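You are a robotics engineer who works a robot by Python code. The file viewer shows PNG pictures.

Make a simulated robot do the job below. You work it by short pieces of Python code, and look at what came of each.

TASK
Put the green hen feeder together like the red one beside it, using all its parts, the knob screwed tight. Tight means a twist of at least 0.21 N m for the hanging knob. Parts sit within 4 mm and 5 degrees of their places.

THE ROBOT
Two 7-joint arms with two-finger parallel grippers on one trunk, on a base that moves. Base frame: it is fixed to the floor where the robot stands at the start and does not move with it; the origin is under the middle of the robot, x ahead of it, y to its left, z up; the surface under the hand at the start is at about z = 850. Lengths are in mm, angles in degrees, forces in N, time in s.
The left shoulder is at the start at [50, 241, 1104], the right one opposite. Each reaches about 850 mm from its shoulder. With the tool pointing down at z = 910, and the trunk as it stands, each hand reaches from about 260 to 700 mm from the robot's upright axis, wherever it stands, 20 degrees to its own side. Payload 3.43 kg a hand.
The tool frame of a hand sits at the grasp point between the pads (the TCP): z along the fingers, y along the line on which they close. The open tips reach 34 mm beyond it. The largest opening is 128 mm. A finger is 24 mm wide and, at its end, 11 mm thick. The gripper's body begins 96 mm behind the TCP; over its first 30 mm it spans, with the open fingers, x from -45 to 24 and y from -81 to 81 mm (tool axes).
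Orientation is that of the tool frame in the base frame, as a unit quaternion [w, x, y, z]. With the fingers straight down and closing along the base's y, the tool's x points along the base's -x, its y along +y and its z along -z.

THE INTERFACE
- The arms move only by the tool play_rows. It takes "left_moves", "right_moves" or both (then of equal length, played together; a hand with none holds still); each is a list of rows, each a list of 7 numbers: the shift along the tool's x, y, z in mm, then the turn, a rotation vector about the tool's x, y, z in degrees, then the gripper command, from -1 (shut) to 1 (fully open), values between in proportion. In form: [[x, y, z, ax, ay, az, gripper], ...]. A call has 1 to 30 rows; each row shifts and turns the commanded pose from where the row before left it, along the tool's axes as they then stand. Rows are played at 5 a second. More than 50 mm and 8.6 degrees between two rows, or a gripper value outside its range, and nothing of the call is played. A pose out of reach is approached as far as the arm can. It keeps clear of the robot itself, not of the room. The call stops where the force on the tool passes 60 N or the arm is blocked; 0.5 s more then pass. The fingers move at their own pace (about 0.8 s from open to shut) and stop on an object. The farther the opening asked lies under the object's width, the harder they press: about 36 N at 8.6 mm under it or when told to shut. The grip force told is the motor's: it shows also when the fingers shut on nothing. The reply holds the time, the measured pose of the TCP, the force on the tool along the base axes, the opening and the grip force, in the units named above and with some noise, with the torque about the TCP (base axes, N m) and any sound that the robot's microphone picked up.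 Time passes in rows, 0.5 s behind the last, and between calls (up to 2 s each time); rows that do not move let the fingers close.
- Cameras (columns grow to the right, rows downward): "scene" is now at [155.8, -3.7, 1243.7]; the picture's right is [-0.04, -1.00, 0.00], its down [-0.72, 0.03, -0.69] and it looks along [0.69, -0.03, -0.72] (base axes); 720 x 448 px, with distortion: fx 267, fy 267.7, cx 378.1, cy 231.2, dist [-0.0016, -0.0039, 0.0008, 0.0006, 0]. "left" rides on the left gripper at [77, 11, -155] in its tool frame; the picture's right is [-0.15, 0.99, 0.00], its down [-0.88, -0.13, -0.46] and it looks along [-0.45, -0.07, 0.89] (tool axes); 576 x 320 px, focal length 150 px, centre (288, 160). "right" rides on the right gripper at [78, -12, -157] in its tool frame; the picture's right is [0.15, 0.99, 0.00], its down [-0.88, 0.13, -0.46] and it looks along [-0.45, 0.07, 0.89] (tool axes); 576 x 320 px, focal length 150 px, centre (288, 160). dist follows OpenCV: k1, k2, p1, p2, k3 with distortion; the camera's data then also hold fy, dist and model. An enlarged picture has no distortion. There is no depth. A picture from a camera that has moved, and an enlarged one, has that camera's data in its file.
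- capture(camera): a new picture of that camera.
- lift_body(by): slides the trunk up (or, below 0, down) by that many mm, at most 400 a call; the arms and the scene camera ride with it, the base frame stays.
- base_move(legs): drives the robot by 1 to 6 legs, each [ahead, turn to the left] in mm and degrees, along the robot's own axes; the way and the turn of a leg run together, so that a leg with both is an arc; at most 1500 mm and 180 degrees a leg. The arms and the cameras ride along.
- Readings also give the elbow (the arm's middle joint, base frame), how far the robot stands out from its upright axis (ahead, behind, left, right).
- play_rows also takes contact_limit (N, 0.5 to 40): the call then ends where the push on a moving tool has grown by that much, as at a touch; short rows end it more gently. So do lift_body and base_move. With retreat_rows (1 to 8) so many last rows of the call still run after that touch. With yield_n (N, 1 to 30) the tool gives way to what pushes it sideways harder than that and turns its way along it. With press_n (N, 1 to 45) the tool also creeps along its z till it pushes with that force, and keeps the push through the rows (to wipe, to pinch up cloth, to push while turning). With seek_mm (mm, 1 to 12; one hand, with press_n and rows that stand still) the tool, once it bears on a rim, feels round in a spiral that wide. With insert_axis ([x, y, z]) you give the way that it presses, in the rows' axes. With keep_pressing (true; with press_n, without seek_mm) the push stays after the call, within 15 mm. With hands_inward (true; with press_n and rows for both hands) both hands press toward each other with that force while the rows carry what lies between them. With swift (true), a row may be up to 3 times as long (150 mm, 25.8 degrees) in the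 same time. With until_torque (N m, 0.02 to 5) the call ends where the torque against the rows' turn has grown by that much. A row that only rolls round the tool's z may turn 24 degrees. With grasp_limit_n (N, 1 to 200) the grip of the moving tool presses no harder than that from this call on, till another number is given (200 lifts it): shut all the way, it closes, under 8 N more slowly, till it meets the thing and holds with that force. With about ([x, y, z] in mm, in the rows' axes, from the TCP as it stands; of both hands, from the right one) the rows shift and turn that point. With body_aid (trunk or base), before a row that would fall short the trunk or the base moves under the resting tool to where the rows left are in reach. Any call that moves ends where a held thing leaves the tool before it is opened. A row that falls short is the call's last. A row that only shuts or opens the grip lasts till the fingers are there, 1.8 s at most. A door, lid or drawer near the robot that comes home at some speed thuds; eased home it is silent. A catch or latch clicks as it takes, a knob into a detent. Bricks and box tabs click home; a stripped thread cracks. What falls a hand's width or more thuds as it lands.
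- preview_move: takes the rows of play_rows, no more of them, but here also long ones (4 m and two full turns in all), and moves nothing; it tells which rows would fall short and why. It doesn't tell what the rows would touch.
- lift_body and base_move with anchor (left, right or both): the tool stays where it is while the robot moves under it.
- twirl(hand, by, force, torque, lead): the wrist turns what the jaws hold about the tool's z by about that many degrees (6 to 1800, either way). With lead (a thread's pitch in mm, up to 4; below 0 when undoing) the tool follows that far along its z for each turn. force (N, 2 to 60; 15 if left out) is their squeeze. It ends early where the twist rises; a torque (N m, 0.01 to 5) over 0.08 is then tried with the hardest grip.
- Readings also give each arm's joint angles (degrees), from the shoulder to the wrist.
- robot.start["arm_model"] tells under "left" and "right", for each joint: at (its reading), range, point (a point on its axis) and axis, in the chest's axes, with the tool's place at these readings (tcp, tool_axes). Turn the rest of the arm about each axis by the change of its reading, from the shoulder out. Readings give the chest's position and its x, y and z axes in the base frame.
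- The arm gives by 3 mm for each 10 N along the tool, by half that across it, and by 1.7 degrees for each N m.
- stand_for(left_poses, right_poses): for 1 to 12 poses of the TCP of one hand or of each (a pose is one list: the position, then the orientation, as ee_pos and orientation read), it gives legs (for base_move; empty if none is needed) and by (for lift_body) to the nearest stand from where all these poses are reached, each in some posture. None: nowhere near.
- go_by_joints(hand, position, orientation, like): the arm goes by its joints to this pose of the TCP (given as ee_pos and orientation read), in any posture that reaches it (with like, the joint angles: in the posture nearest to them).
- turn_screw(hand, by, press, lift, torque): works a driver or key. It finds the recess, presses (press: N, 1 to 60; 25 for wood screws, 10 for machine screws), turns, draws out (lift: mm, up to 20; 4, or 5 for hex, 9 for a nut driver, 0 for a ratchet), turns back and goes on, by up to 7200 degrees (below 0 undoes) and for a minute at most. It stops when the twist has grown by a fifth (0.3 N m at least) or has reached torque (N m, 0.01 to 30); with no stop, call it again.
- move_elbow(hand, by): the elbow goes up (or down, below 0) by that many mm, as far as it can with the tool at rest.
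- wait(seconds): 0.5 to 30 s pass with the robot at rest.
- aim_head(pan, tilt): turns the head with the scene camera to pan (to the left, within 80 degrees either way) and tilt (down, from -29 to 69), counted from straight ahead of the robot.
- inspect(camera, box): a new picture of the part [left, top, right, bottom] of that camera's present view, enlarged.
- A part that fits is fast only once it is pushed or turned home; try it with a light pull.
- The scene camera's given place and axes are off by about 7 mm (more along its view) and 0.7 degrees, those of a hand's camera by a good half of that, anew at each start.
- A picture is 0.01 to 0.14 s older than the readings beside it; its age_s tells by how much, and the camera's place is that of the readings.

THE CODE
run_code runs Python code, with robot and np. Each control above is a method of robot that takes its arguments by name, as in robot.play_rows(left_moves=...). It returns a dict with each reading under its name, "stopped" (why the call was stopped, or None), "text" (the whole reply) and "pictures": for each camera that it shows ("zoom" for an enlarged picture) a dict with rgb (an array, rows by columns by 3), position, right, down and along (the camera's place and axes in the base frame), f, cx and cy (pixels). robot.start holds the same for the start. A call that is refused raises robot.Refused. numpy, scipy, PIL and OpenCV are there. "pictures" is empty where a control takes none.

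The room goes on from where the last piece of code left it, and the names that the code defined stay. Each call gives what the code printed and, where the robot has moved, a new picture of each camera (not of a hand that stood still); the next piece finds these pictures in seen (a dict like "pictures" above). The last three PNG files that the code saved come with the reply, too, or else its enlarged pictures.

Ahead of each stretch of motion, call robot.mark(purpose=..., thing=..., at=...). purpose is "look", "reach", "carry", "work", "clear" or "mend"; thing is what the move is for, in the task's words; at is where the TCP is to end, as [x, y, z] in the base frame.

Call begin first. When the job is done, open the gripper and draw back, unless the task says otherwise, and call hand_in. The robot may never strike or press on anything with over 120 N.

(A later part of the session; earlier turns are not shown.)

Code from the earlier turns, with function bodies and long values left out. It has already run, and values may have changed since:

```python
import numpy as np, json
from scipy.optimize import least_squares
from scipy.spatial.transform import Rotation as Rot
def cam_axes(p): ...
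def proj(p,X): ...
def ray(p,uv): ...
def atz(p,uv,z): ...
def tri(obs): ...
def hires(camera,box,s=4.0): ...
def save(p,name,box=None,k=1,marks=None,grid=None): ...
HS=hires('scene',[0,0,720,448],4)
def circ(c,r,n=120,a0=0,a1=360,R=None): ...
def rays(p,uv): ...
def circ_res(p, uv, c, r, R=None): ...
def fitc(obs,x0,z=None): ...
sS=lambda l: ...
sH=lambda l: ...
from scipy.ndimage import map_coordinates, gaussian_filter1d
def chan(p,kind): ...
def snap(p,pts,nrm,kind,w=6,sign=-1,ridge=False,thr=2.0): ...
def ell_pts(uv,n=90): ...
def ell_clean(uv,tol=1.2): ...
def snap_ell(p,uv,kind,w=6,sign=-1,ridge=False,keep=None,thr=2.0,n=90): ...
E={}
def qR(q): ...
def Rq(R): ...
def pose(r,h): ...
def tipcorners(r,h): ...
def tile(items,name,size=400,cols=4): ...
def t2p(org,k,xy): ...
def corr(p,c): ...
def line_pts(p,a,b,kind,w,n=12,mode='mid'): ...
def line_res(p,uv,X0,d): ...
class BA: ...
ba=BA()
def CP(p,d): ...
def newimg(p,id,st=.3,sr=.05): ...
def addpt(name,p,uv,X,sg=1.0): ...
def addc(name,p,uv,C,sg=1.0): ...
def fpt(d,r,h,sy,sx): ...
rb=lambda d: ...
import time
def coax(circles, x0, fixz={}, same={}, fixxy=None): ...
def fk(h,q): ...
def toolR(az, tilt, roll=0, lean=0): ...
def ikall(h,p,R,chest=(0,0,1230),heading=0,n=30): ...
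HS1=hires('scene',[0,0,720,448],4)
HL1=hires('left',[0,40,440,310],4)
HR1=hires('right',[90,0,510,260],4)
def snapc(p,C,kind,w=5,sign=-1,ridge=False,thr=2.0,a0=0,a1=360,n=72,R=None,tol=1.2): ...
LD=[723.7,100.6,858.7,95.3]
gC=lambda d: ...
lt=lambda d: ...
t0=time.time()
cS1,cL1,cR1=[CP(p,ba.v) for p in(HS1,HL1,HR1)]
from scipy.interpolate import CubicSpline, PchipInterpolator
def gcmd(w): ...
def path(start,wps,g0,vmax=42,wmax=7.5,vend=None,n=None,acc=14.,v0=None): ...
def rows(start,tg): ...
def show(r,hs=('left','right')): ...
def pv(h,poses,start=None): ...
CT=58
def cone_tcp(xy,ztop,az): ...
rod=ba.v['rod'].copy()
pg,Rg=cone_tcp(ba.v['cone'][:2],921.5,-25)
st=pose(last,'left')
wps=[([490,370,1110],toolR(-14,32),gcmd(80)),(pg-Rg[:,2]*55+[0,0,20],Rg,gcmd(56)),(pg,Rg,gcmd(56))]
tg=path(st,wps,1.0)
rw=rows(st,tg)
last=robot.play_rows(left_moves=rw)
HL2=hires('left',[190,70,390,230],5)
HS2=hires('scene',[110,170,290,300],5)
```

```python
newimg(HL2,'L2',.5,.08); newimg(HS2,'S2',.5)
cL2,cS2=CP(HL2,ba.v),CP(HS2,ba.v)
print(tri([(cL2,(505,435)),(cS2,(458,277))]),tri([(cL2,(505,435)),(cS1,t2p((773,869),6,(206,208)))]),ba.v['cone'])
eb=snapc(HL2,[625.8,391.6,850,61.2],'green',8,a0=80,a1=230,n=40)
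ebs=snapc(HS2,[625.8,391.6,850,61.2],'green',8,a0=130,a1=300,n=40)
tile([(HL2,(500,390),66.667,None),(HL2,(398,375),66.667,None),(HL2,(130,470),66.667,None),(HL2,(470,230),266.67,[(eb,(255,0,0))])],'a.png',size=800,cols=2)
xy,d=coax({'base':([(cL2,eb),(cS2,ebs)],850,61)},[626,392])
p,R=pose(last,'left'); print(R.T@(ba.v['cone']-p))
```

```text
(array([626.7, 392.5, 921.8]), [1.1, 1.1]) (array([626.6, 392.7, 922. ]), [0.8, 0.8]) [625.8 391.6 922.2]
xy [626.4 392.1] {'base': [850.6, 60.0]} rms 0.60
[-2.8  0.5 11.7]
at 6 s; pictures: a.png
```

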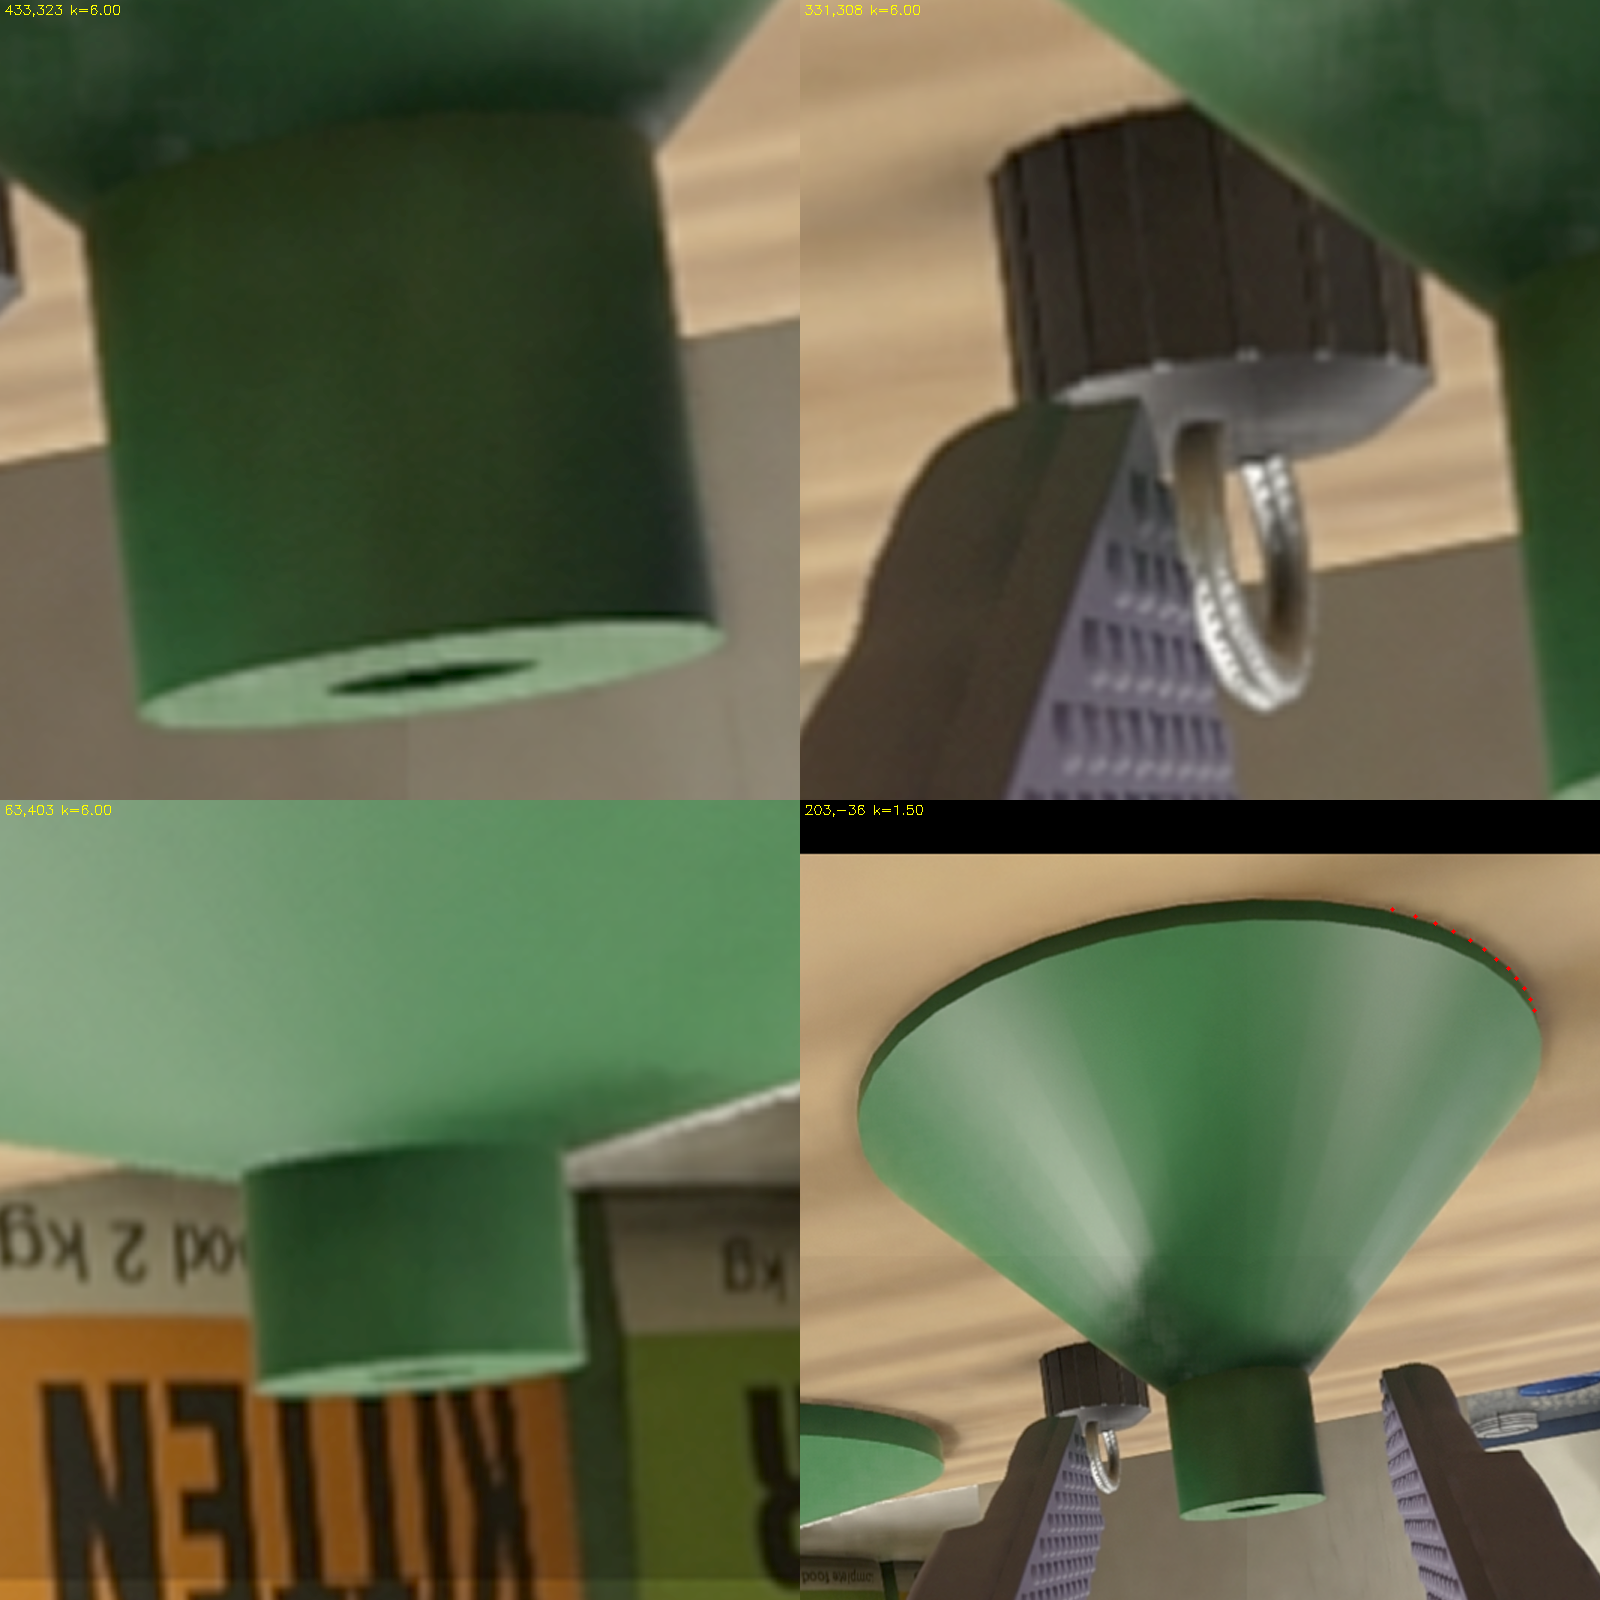

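```python
addpt('coneL2',HL2,t2p((433,323),6,(433,677)),lambda d:d['cone'],.8)
addpt('lidL2',HL2,t2p((63,403),6,(422,573)),lt,.8)
p,R=pose(last,'left')
robot.mark(purpose='reach',thing='green cone',at=p.tolist())
last=robot.play_rows(left_moves=[[0,1.0,0,0,0,0,gcmd(30)],[0,0,0,0,0,0,-1]]); show(last,['left'])
HL3=hires('left',[190,70,390,230],5); save(HL3,'a.png')
```

```text
t 6.8 stopped None
left [615.  396.6 926.3] az -25.4 tilt 57.8 y [ 0.427  0.904 -0.003] F [0.2, -0.2, 0.9] T [0.02, -0.01, 0.04] w 24.9 ff 35.8 
   q [72.1, 70.2, -98.0, 82.7, 140.3, -12.2, -58.9] elbow [164.8, 523.9, 1182.5]
chest [-0.4, -0.7, 1223.3] base [0.1, -0.1, 0.1] [("left joints allow a turn about the tool's z of", [130.0, -250.0])]
at 7 s; pictures: scene, left, a.png
```

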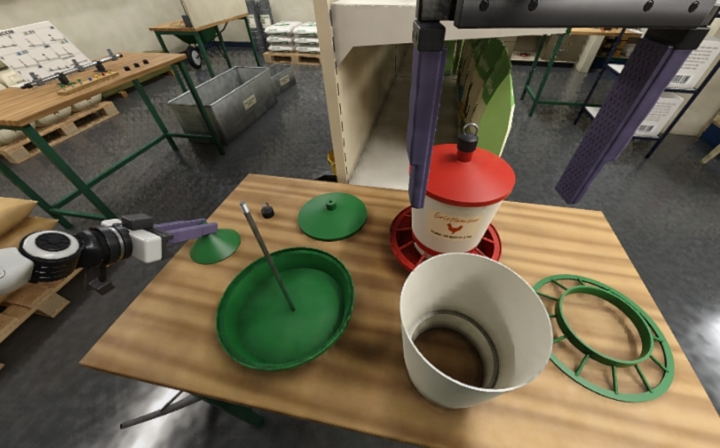

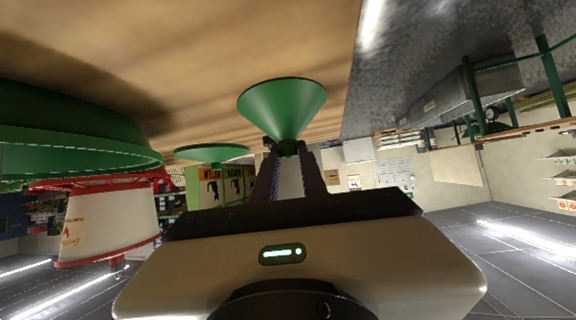

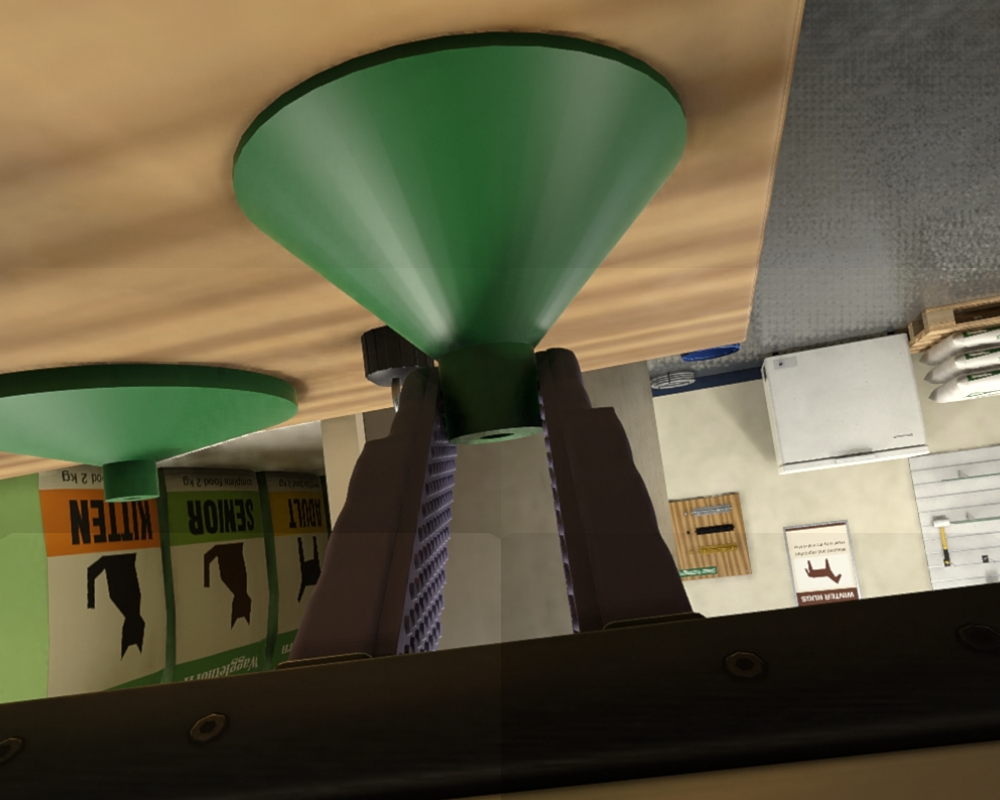

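```python
p,R=pose(last,'left'); cL3=CP(HL3,ba.v)
X=tri([(cL3,(494,436.3))]+[(cS1,t2p((773,869),6,(206,208)))])[0]
d=ray(cL3,(494,436.3)); X=cL3['position']+d*np.dot(np.array([626.4,392.2,921.8])-cL3['position'],d)
ct=R.T@(X-p); print('cone top in tool',ct); ct[1]=0
Rg0=R.copy()   # tool orientation with the cone upright
def cone_pose(xyz,daz):
    Q=Rot.from_euler('z',daz,degrees=True).as_matrix()@Rg0; return np.array(xyz,float)-Q@ct,Q
st=(p,R)
wps=[(*cone_pose([620,385,990],-2),-1),(*cone_pose([545,290,1185],-18),-1),(*cone_pose([470,196,1228],-31),-1),(*cone_pose([rod[0],rod[1],1223],-35),-1)]
tg=path(st,wps,-1,vmax=38); rw=rows(st,tg); print(len(rw),np.abs(np.array(rw)).max(0))
for q,Q,g in tg:
    c=q+Q@ct; print(c,round(np.hypot(*(c[:2]-rod[:2]))),end='; ')
print(robot.preview_move(left_moves=rw)['text'])
robot.mark(purpose='carry',thing='green cone',at=tg[-1][0].tolist())
last=robot.play_rows(left_moves=rw); show(last,['left']); print(tg[-1][0])
HL4=hires('left',[190,30,390,230],5); HS4=hires('scene',[160,90,330,260],5)
save(HL4,'a.png');save(HS4,'b.png')
```

```text
cone top in tool [-2.6 -0.3 12.7]
16 [29.7 34.  21.   3.3  0.   2.1  1. ]
[625.4 391.  934.5] 297; [623.4 388.8 960.6] 294; [619.  383.9 996.8] 287; [ 612.1  375.5 1032.7] 276; [ 602.8  363.8 1067.2] 261; [ 591.6  349.5 1100.2] 243; [ 578.5  332.7 1131.4] 222; [ 563.3  313.2 1160. ] 197; [ 545.4  290.5 1184.6] 168; [ 525.   264.5 1203.6] 135; [ 503.2  236.8 1218.2] 100; [ 482.4  211.  1226.4] 67; [ 465.   190.1 1227.9] 40; [ 451.6  174.9 1226.4] 20; [ 442.8  165.1 1224.3] 6; [ 438.6  160.4 1223. ] 0; every row is in reach
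t 10.3 stopped None
left [ 432.4  169.8 1228.7] az -60.0 tilt 57.7 y [0.866 0.501 0.   ] F [-0.4, 0.7, -0.1] T [0.0, -0.03, 0.01] w 24.9 ff 36.2 
   q [117.3, 78.1, -93.0, 123.0, 121.8, -50.3, -15.7] elbow [122.4, 539.9, 1261.1]
chest [0.2, -0.7, 1226.1] base [0.1, -0.1, 0.1] [("left joints allow a turn about the tool's z of", [150.0, -190.0])]
[ 432.6  170.9 1227.5]
at 10 s; pictures: scene, left, a.png, b.png
```

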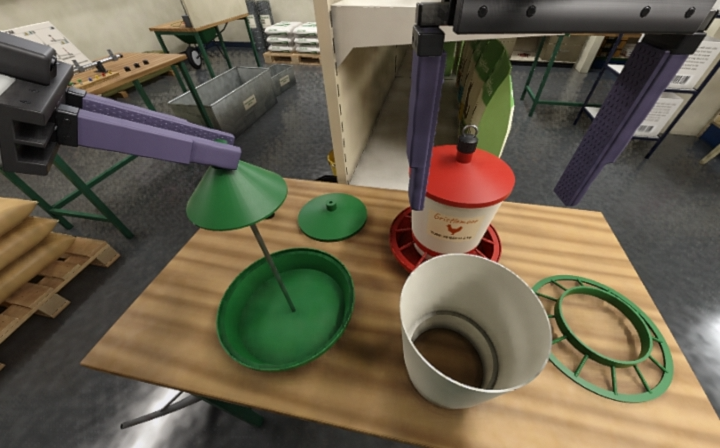

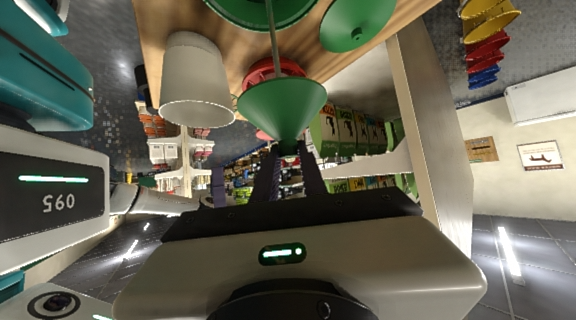

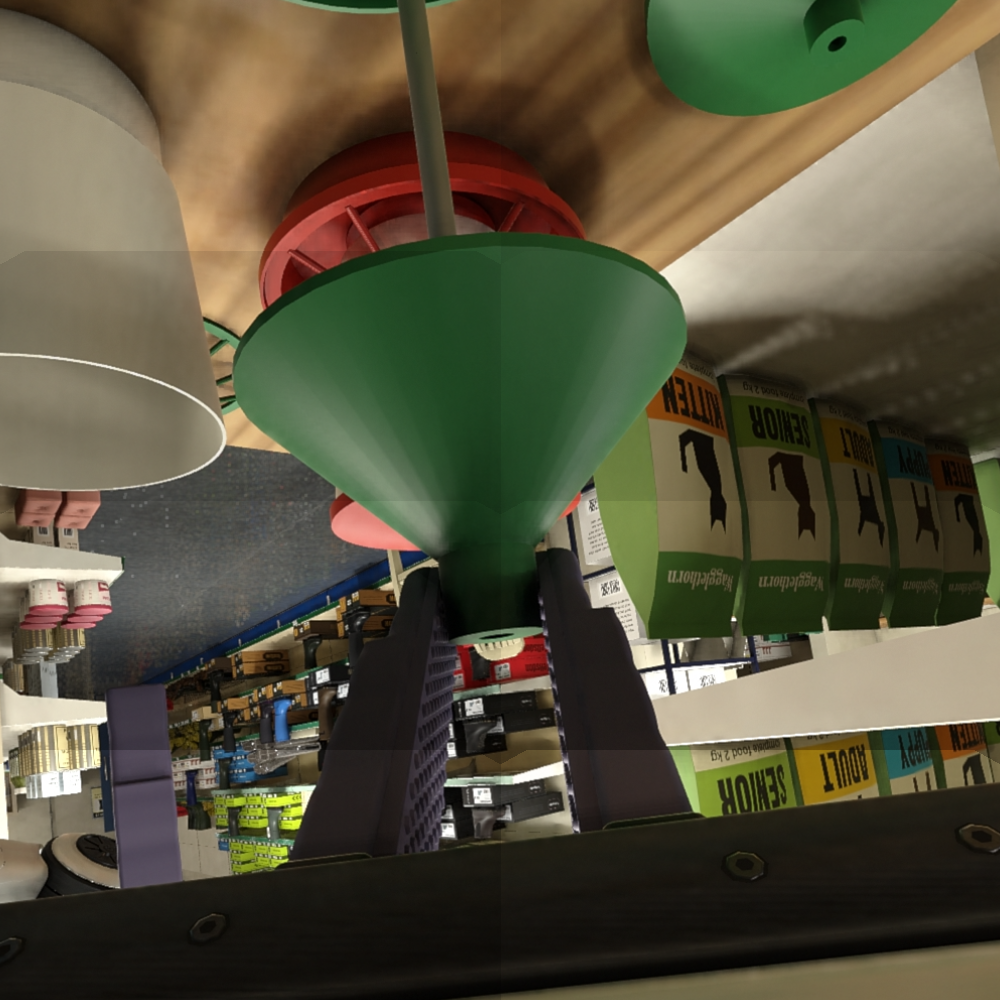

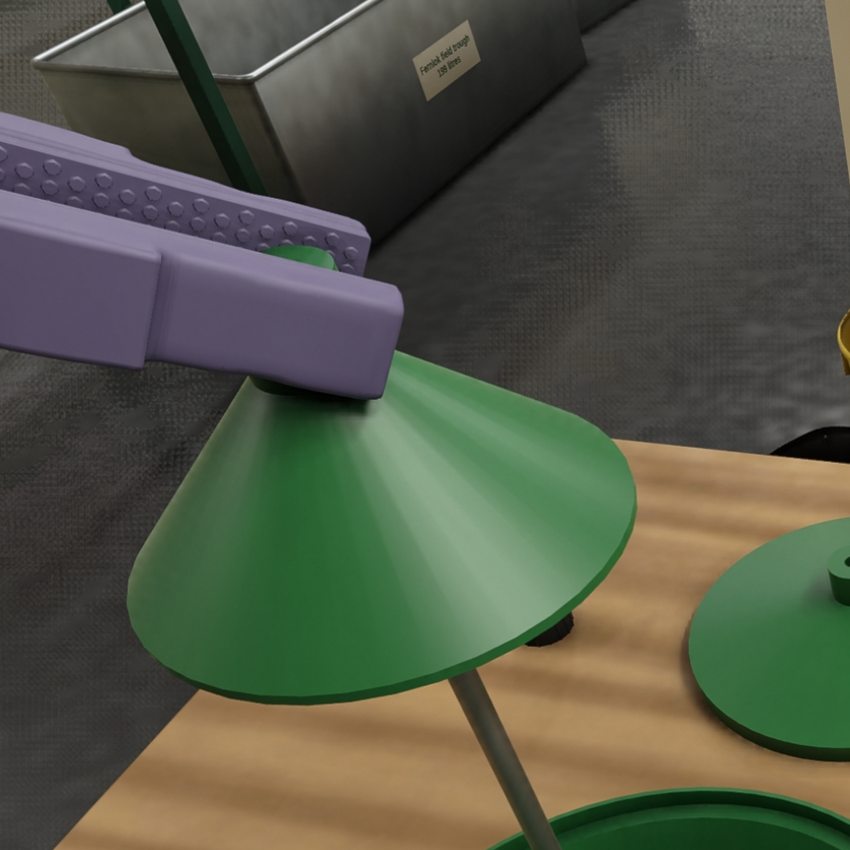

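```python
def rodline(pc,xy,z0,z1,kind='green',w=9,n=14,r=4.0,sgn=1):
    zs=np.linspace(z0,z1,n); C=proj(pc,[[xy[0],xy[1],z] for z in zs]); T=C[-1]-C[0];T/=np.linalg.norm(T);N=np.array([-T[1],T[0]])
    im=pc['rgb'].astype(np.float32); out=[]
    for z,c in zip(zs,C):
        X=np.array([xy[0],xy[1],z]); v=X-pc['position']; l=np.cross(v,[0,0,1]);l/=np.linalg.norm(l)
        e=proj(pc,[X+r*l,X-r*l]); hw=abs((e[0]-e[1])@N)/2
        s=np.arange(-hw-w-4,hw+w+4,.25)
        pr=np.stack([np.mean([map_coordinates(im[...,k],[c[1]+s*N[1]+j*T[1],c[0]+s*N[0]+j*T[0]],order=1) for j in(-2,-1,0,1,2)],0) for k in range(3)])
        g=np.linalg.norm(gaussian_filter1d(pr,4,axis=1,order=1),axis=0)
        best=None
        for i in np.where(np.abs(s+hw)<w)[0]:
            js=np.where(np.abs(s-s[i]-2*hw)<0.15*hw+1)[0]
            if len(js)==0: continue
            j=js[np.argmax(g[js])]; sc=np.sqrt(g[i]*g[j])
            if best is None or sc>best[0]: best=(sc,(s[i]+s[j])/2,(s[j]-s[i])/2/hw*r)
        out.append([*(c+best[1]*N),best[2],best[0]])
    return np.array(out)
def rodfit(obs,x0):
    s=least_squares(lambda x:np.concatenate([line_res(pc,uv[:,:2],[x[0],x[1],1000],[0,0,1]) for pc,uv in obs]+[1e-3*(x-x0)]),np.array(x0,float),loss='cauchy'); return s.x,np.median(np.abs(s.fun))
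newimg(HL4,'L4',.5,.08); newimg(HS4,'S4',.5)
cL4,cS4=CP(HL4,ba.v),CP(HS4,ba.v)
rl=rodline(cL4,rod,1020,1105); rs=rodline(cS4,rod,1010,1085); print(rl[:,2],rs[:,2])
print('rod',rodfit([(cL4,rl),(cS4,rs)],rod[:2]))
p,R=pose(last,'left'); c=p+R@ct; print('kin cone top',c)
C=[c[0],c[1],c[2]-71.5,60.3]
eS=snap_ell(HS4,np.array([(140,640),(200,688),(300,704),(420,689),(520,648),(600,580),(634,520),(600,430),(135,570)]),'green',6,keep=lambda q:q[1]>560-(q[0]-130)*.12 and not(440<q[0]<580),n=120)
eL=snap_ell(HL4,np.array([(238,350),(290,292),(400,246),(500,232),(600,243),(665,277),(686,320),(640,400),(300,450)]),'green',5,keep=lambda q:q[1]<340-(q[0]-238)*.09,n=120)
xy,d=coax({'base':([(cL4,eL),(cS4,eS)],C[2],60)},c[:2])
print('bore',R.T@(cL4['position']+ray(cL4,(495,636))*np.linalg.norm(c-cL4['position'])-p))
save(HL4,'a.png',box=[200,0,750,700],k=1.4,marks=[(rl[:,:2],(255,0,0)),(eL,(255,0,255)),(proj(cL4,[[*rod[:2],z] for z in range(1110,1230,5)]),(0,255,255))])
save(HS4,'b.png',box=[100,200,700,850],k=1.4,marks=[(rs[:,:2],(255,0,0)),(eS,(255,0,255)),(proj(cS4,circ(c,13.1,40)),(0,255,255))])
```

```text
[3.6 3.6 3.6 3.7 3.8 3.8 3.7 3.8 4.1 4.1 4.1 4.1 4.1 3.9] [3.6 3.5 3.6 4.1 3.9 3.9 3.9 3.9 3.9 3.9 3.9 3.9 3.9 3.9]
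rod (array([438.4, 160.1]), np.float64(0.16108210106920495))
kin cone top [ 438.5  159.3 1224.1]
xy [437.8 159. ] {'base': [1152.5, 60.6]} rms 2.06
bore [-1.9 -0.4 13. ]
at 10 s; pictures: a.png, b.png
```

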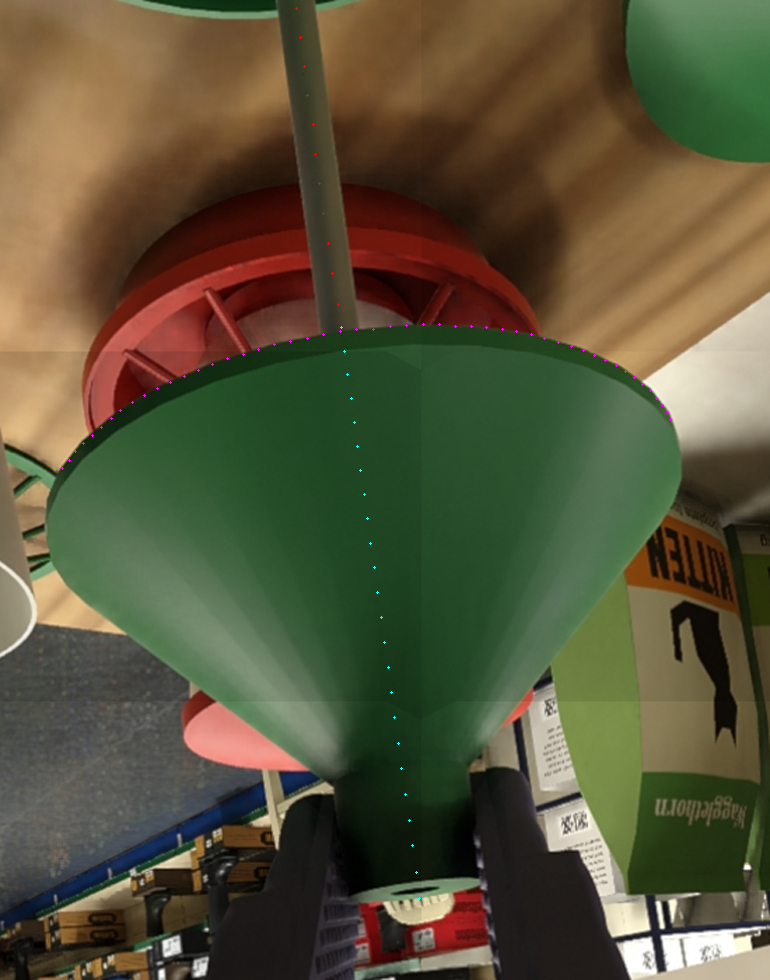

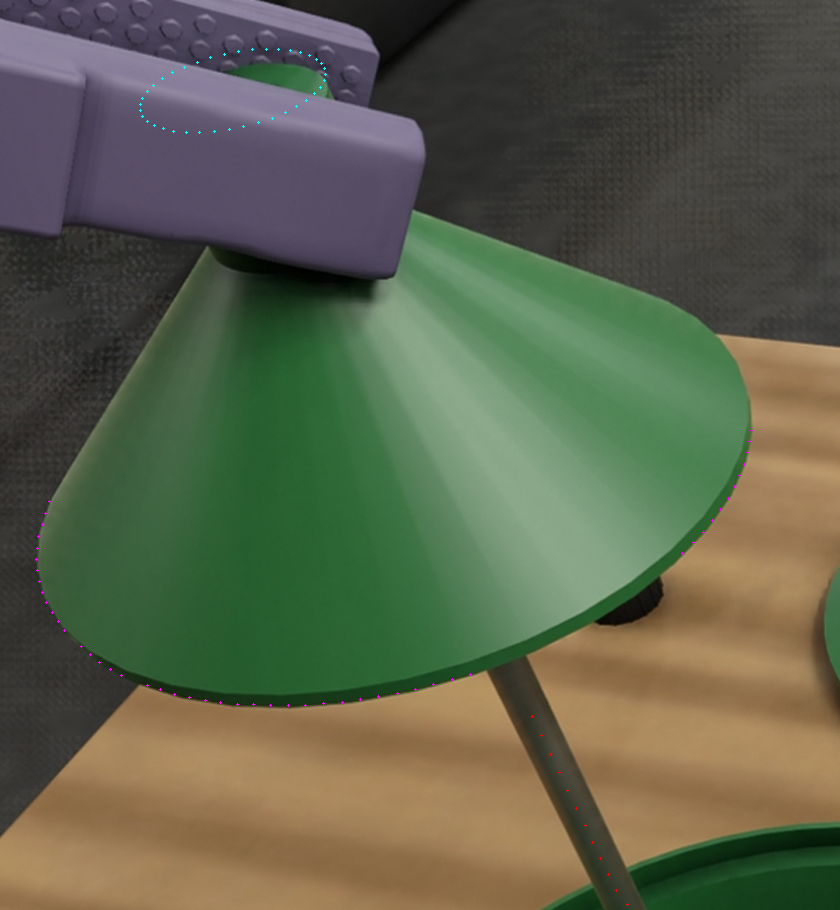

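```python
print([robot.inspect(camera='scene',box=[100,100,300,225])['pictures']['zoom']['position'] for i in range(3)], HS4['position'])
def line(h,dW,steps,g,R=None):
    R=pose(last,h)[1] if R is None else R
    return [[*map(float,R.T@(np.array(dW,float)*s)),0,0,0,g] for s in steps]
p,R=pose(last,'left')
rw=line('left',[-0.2,0.7,-8],[1],-1)+line('left',[0,0,-90],[1/9]*9,-1)
robot.mark(purpose='carry',thing='green cone',at=(p+[0,0.7,-98]).tolist())
last=robot.play_rows(left_moves=rw,contact_limit=3); show(last,['left'])
HL5=hires('left',[190,30,390,230],5); HS5=hires('scene',[170,150,370,380],4)
save(HL5,'a.png');save(HS5,'b.png')
p,R=pose(last,'left'); print(p+R@ct)
```

```text
[array([ 155.7,   -3.8, 1364.8]), array([ 155.7,   -3.8, 1364.8]), array([ 155.7,   -3.8, 1364.8])] [ 155.7   -3.8 1364.8]
t 14.6 stopped None
left [ 431.8  172.5 1129.8] az -60.0 tilt 57.7 y [0.866 0.5   0.001] F [-0.9, -0.5, -0.7] T [0.01, 0.0, 0.01] w 24.9 ff 35.8 
   q [104.4, 82.4, -98.7, 128.5, 114.3, -37.8, -23.1] elbow [107.3, 546.5, 1237.0]
chest [0.4, -0.6, 1226.1] base [0.1, -0.1, 0.1] [("left joints allow a turn about the tool's z of", [150.0, -200.0])]
[ 437.9  162.  1125.2]
at 15 s; pictures: scene, left, a.png, b.png
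```

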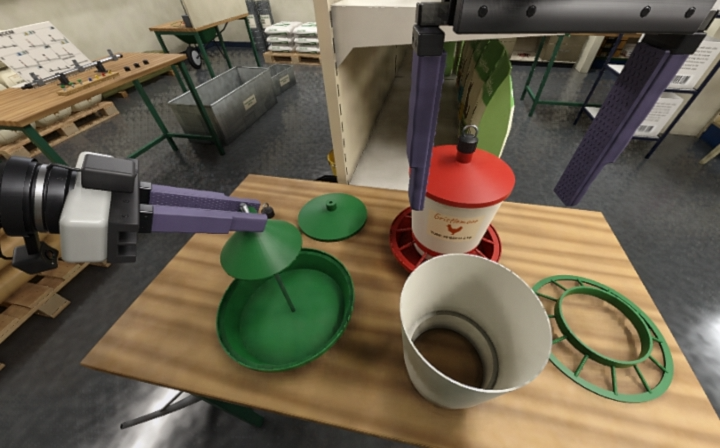

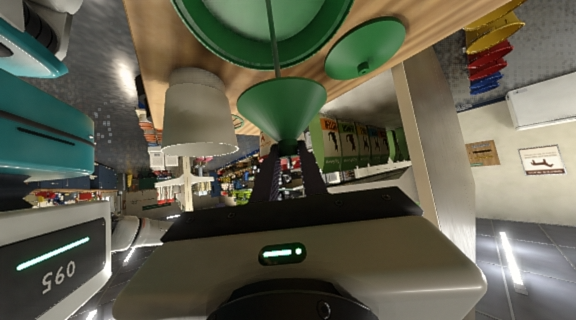

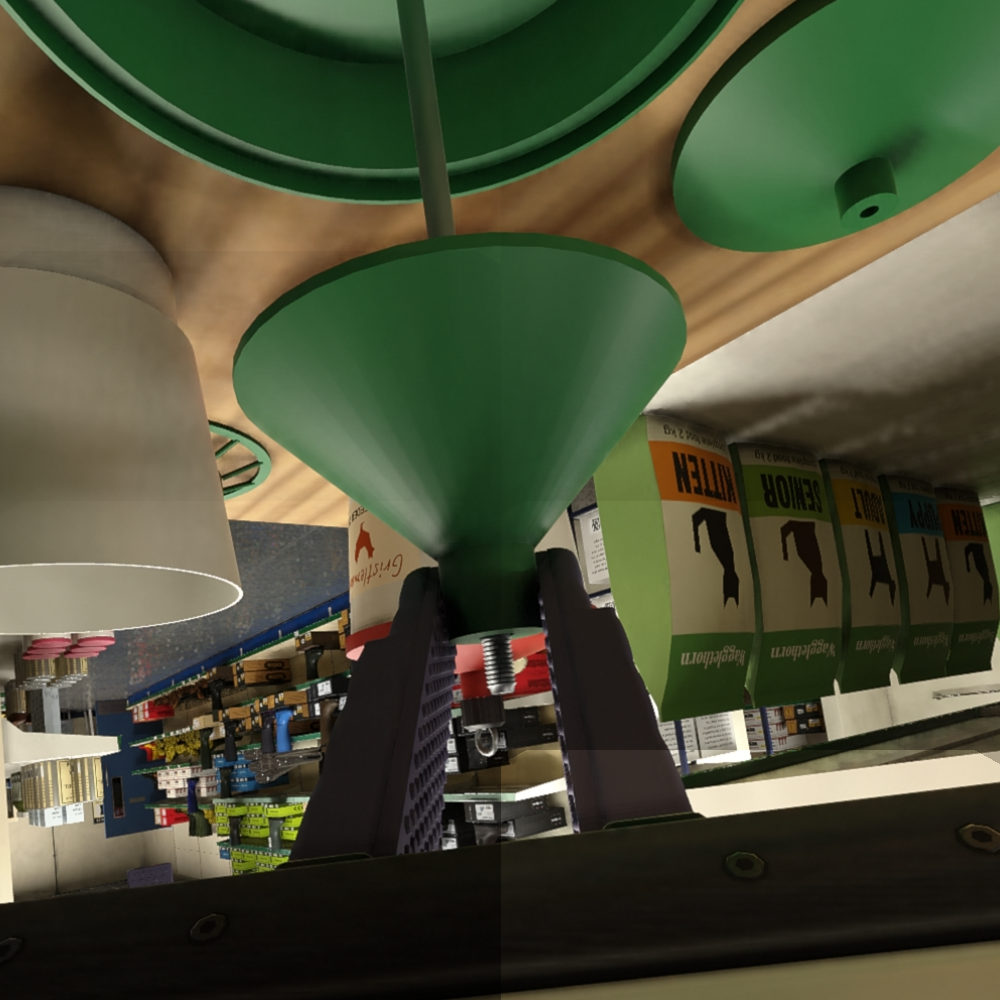

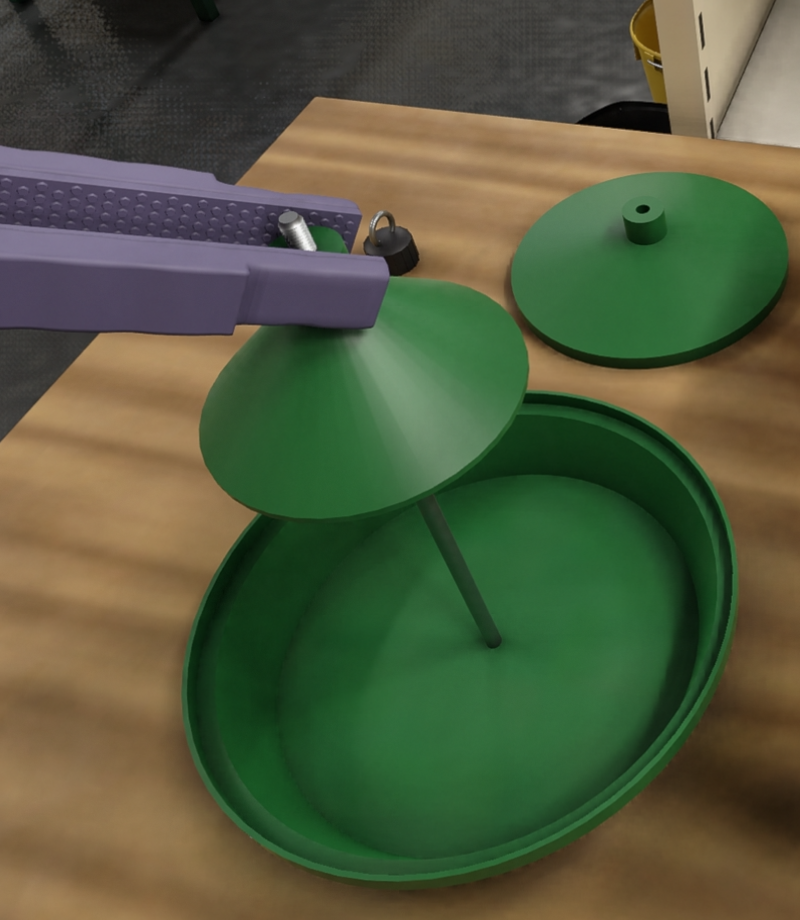

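```python
p,R=pose(last,'left')
stp=np.array([8,16,22,24,24,24,24,20,14,8,5.]); stp/=stp.sum()
robot.mark(purpose='carry',thing='green cone',at=(p+[0.3,-0.8,-202]).tolist())
last=robot.play_rows(left_moves=line('left',[0.3,-0.8,-191],stp,-1)); show(last,['left'])
p,R=pose(last,'left'); print(p+R@ct)
if last['stopped'] is None and np.linalg.norm(last['left_contact_force'])<4:
    last=robot.play_rows(left_moves=line('left',[0,0,-15],[.25,.2,.15,.1,.1,.1,.1],-1),contact_limit=2.5); show(last,['left'])
    p,R=pose(last,'left'); print(p+R@ct)
HL6=hires('left',[190,30,390,230],5); HS6=hires('scene',[170,150,370,380],4)
save(HL6,'a.png');save(HS6,'b.png')
```

```text
t 17.1 stopped None
left [433.3 169.7 939.7] az -59.9 tilt 57.6 y [0.865 0.501 0.002] F [0.0, 0.4, -0.8] T [-0.01, 0.0, 0.0] w 24.9 ff 35.8 
   q [75.9, 75.1, -107.5, 119.8, 117.5, -11.7, -52.5] elbow [144.4, 534.4, 1196.4]
chest [0.5, 0.0, 1226.6] base [0.1, -0.1, 0.1] [("left joints allow a turn about the tool's z of", [130.0, -260.0])]
[439.4 159.2 935.1]
t 18.8 stopped stopped in row 6 (left hand): the force on the tool changed by as much as was asked; the commanded pose now lies on the row's line, as far along as the tool got
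left [432.9 170.5 930.1] az -59.9 tilt 57.8 y [0.866 0.5   0.002] F [0.1, 0.6, -0.3] T [-0.02, 0.04, 0.0] w 24.9 ff 36.3 
   q [72.9, 74.4, -105.9, 118.7, 119.4, -11.1, -55.5] elbow [146.4, 536.5, 1191.0]
chest [0.3, -0.1, 1226.6] base [0.1, -0.1, 0.1] [("left joints allow a turn about the tool's z of", [120.0, -260.0]), ('stopped in row 6 (left hand)', "the force on the tool changed by as much as was asked; the commanded pose now lies on the row's line, as far along as the tool got")]
[439.  160.  925.6]
at 19 s; pictures: scene, left, a.png, b.png
```

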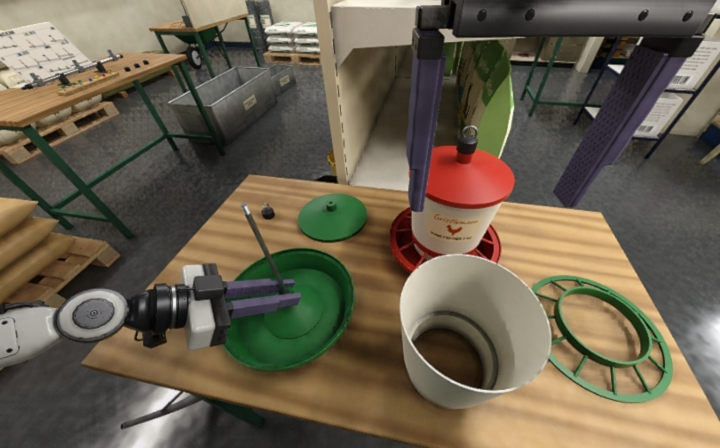

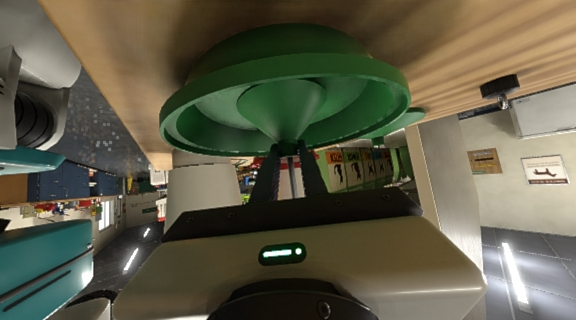

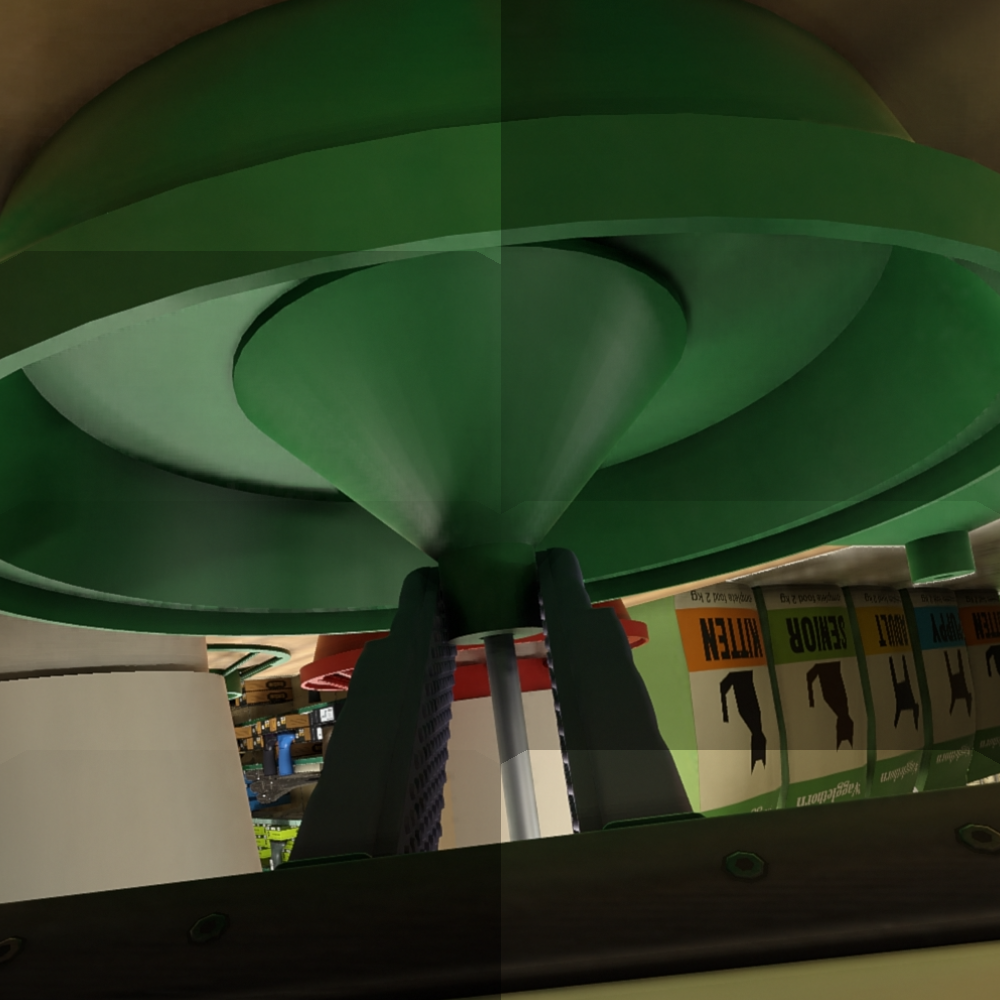

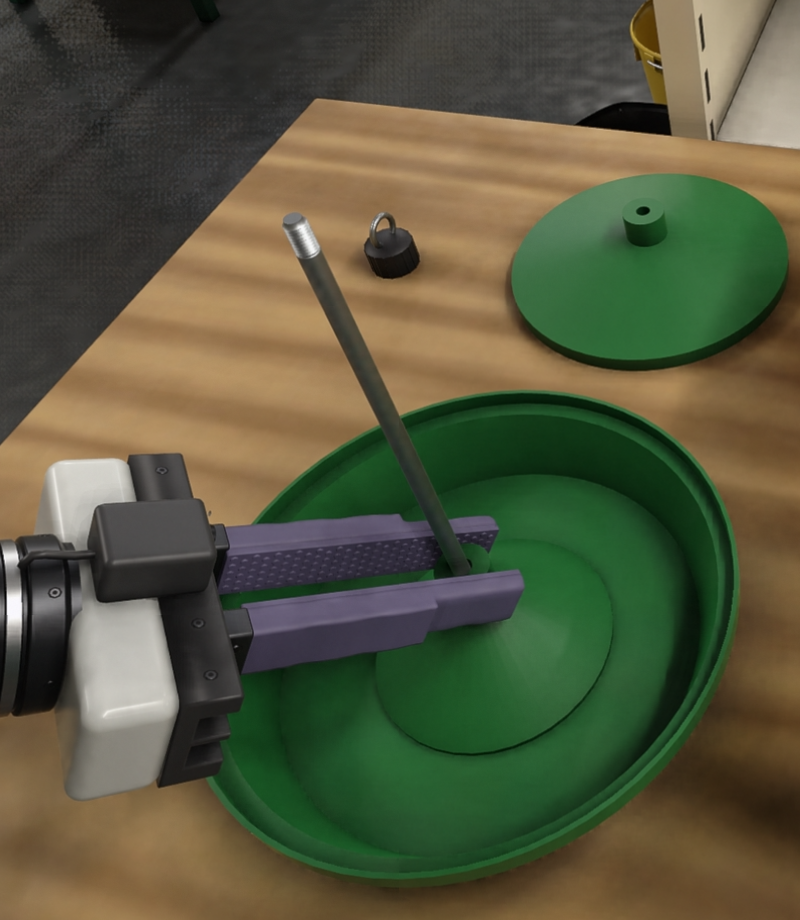

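```python
st=pose(last,'left'); p,R=st
wl=[(p-R[:,2]*70,R,gcmd(56)),([425,365,1050],toolR(-72,52),gcmd(60))]
tgl=[(p,R,gcmd(48))]+path(st,wl,gcmd(48)); rl_=rows(st,tgl)
print(len(rl_),robot.preview_move(left_moves=rl_)['text'])
GT=32; GAZ=29.3
def guard_tcp(xy,zb,az=GAZ):
    a=np.radians(az); R=toolR(az,GT)
    g=np.array([xy[0]+75*np.sin(a),xy[1]-75*np.cos(a)])-11*np.array([np.cos(a),np.sin(a)])
    return np.array([*g,zb+44.4]),R
gp,gR=guard_tcp(ba.v['guard'][:2],850); print(gp)
sr=pose(last,'right')
wr=[([372,-320,1175],toolR(12,14),gcmd(80)),(gp+[-10,0,95],gR,gcmd(34)),(gp,gR,gcmd(32))]
tgr=path(sr,wr,1.0); rr=rows(sr,tgr)
print(len(rr),robot.preview_move(right_moves=rr)['text'])
pv('right',[(gp+[0,0,100],gR),(gp,gR),guard_tcp([380,-400],1100),guard_tcp([385,-150],1160),guard_tcp(rod,1160),guard_tcp(rod,1020),guard_tcp(rod,892)])
```

```text
11 every row is in reach
[ 400.9 -507.1  894.4]
18 right hand would fall short: row 10, 11, 12, 13, 14, 15, 17 (row 10: joint 7 at its end (1 is at the shoulder); short by 42.0 mm and 4.0 degrees; another posture of the arm reaches the last pose; with body_aid the robot looks for a place from which the rows are in reach)
right hand would fall short: row 1, 2, 3, 4 (row 1: joint 7 at its end (1 is at the shoulder); short by 137.0 mm and 13.0 degrees; another posture of the arm reaches the last pose; with body_aid the robot looks for a place from which the rows are in reach)
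at 19 s; pictures: scene
```

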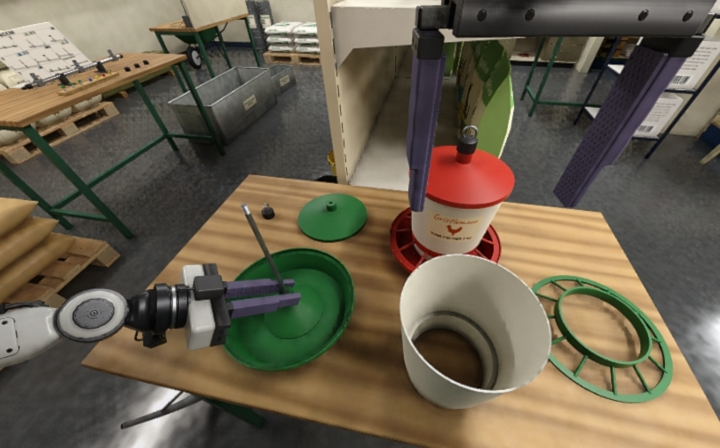

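```python
def track(h,q0,poses,chest,heading=0,w=(1,1,1,1,.5,.5,.5)):
    Rc=Rot.from_euler('z',heading,degrees=True).as_matrix(); q=np.array(q0,float); out=[]; W=np.array(w)
    for p,R in poses:
        pc=Rc.T@(np.array(p)-chest); Rl=Rc.T@R; qp=q.copy()
        f=lambda x:(lambda a:np.r_[a[0]-pc,Rot.from_matrix(a[1]@Rl.T).as_rotvec()*200,.02*W*(x-qp)])(fk(h,x))
        q=least_squares(f,q).x; out.append((q,Rc@fk(h,q)[2][3]+chest))
    return out
for az in(-0.7,-30.7):
    gp,gR=guard_tcp(ba.v['guard'][:2],850,az)
    wr=[([368,-320,1175],toolR(az*.4,14),gcmd(80)),(gp+[-10,0,95],gR,gcmd(34)),(gp,gR,gcmd(32))]
    tgr=path(sr,wr,1.0); rr=rows(sr,tgr)
    print(az,len(rr),robot.preview_move(right_moves=rr)['text'])
    rest=[guard_tcp([380,-400],1100,az),guard_tcp([385,-150],1160,10),guard_tcp(rod,1160,25),guard_tcp(rod,1020,25),guard_tcp(rod,892,25)]
    pv('right',[(a,b) for a,b,c in tgr]+rest)
    tr_=track('right',last['right_joint angles'],[(a,b) for a,b,c in tgr]+rest,np.array(last['chest position']))
    for q,e in tr_[len(tgr)//2::len(tgr)//2-1][:1]+tr_[-6:]: print(q,e)
```

```text
-0.7 18 every row is in reach
every row is in reach
[  95.8  105.6  -77.6  128.3  -90.2   81.6 -156.2] [ -14.6 -545.  1224.3]
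[  80.2  108.  -109.4  117.1 -112.8   32.3 -160. ] [ -27.9 -541.8 1233.4]
[ 103.6  106.6  -75.7  123.5  -87.9   84.4 -161.9] [ -18.9 -543.8 1214.9]
[ 114.1   65.1  -72.6  133.4  -83.    94.9 -120. ] [ 182.8 -514.4 1292.4]
[ 113.1    7.2  -81.5   94.7  -95.    85.2 -114.9] [ 334.3 -260.7 1351. ]
[ 101.1    8.1  -93.6  104.  -110.7   75.7 -104.6] [ 354.5 -265.  1285.1]
[  88.8    6.1 -105.2  102.  -127.4   67.8  -97.7] [ 360.4 -255.2 1214.6]
-30.7 18 every row is in reach
every row is in reach
[  96.5  102.9  -76.8  136.7  -98.5   90.8 -123.5] [   0.  -547.8 1225.4]
[  77.7  107.  -111.2  131.7 -146.2   51.7 -100.8] [ -22.6 -543.1 1235.1]
[ 107.   103.1  -75.   137.   -98.4   99.6 -120.2] [  -0.6 -547.5 1216.4]
[ 113.9   65.1  -72.4  133.4  -83.1   95.  -120. ] [ 183.1 -514.3 1292. ]
[ 113.     7.2  -81.4   94.7  -95.1   85.3 -115. ] [ 334.6 -260.6 1350.4]
[ 101.     8.1  -93.5  104.  -110.8   75.8 -104.6] [ 354.6 -265.1 1284.4]
[  88.6    6.2 -105.1  102.  -127.5   67.9  -97.8] [ 360.4 -255.4 1213.9]
at 19 s; pictures: scene
```

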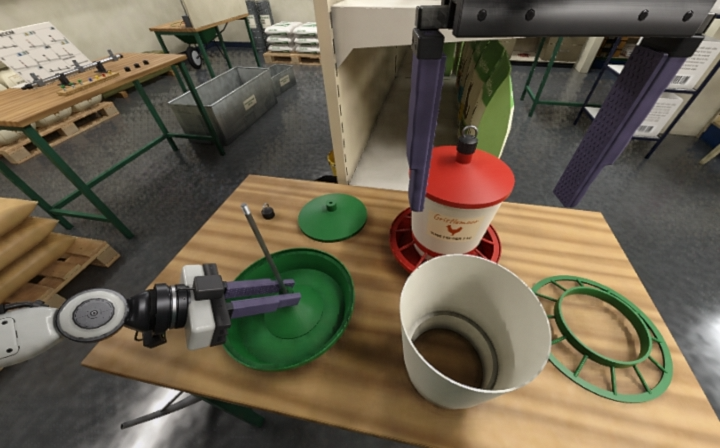

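```python
robot.mark(purpose='clear',thing='green cone',at=[425,365,1050])
last=robot.play_rows(left_moves=rl_); show(last,['left'])
GAZ=-0.7
gp,gR=guard_tcp(ba.v['guard'][:2],850,GAZ); sr=pose(last,'right')
wr=[([368,-320,1175],toolR(0,14),gcmd(80)),(gp+[-10,0,95],gR,gcmd(34)),(gp,gR,gcmd(32))]
tgr=path(sr,wr,1.0); rr=rows(sr,tgr)
robot.mark(purpose='reach',thing='green guard ring',at=gp.tolist())
last=robot.play_rows(right_moves=rr); show(last,['right']); print(gp)
HR7=hires('right',[200,50,480,230],4); HS7=hires('scene',[520,250,720,420],5)
save(HR7,'a.png');save(HS7,'b.png')
```

```text
t 22.0 stopped None
left [ 424.2  365.4 1048.8] az -72.1 tilt 52.2 y [ 0.952  0.308 -0.001] F [1.0, -1.1, -0.5] T [0.0, 0.03, 0.0] w 59.9 ff 0.0 
   q [77.9, 90.2, -83.9, 95.5, 141.0, -68.2, -80.2] elbow [68.6, 552.2, 1223.8]
chest [0.4, -0.1, 1226.6] base [0.1, -0.1, 0.1] [("left joints allow a turn about the tool's z of", [90.0, -250.0])]
t 26.2 stopped None
right [ 362.5 -510.7  895.4] az -0.4 tilt 32.4 y [ 0.006  1.    -0.   ] F [-0.2, 1.7, 4.7] T [0.02, -0.05, -0.02] w 32.2 ff 0.8 
   q [93.0, 110.1, -118.2, 117.0, -112.1, 36.6, -164.2] elbow [-39.3, -539.0, 1210.1]
chest [0.3, 1.1, 1224.1] base [0.1, -0.1, 0.1] [("right joints allow a turn about the tool's z of", [360.0, -10.0])]
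[ 361.9 -511.2  894.4]
at 26 s; pictures: scene, right, left, a.png, b.png
```

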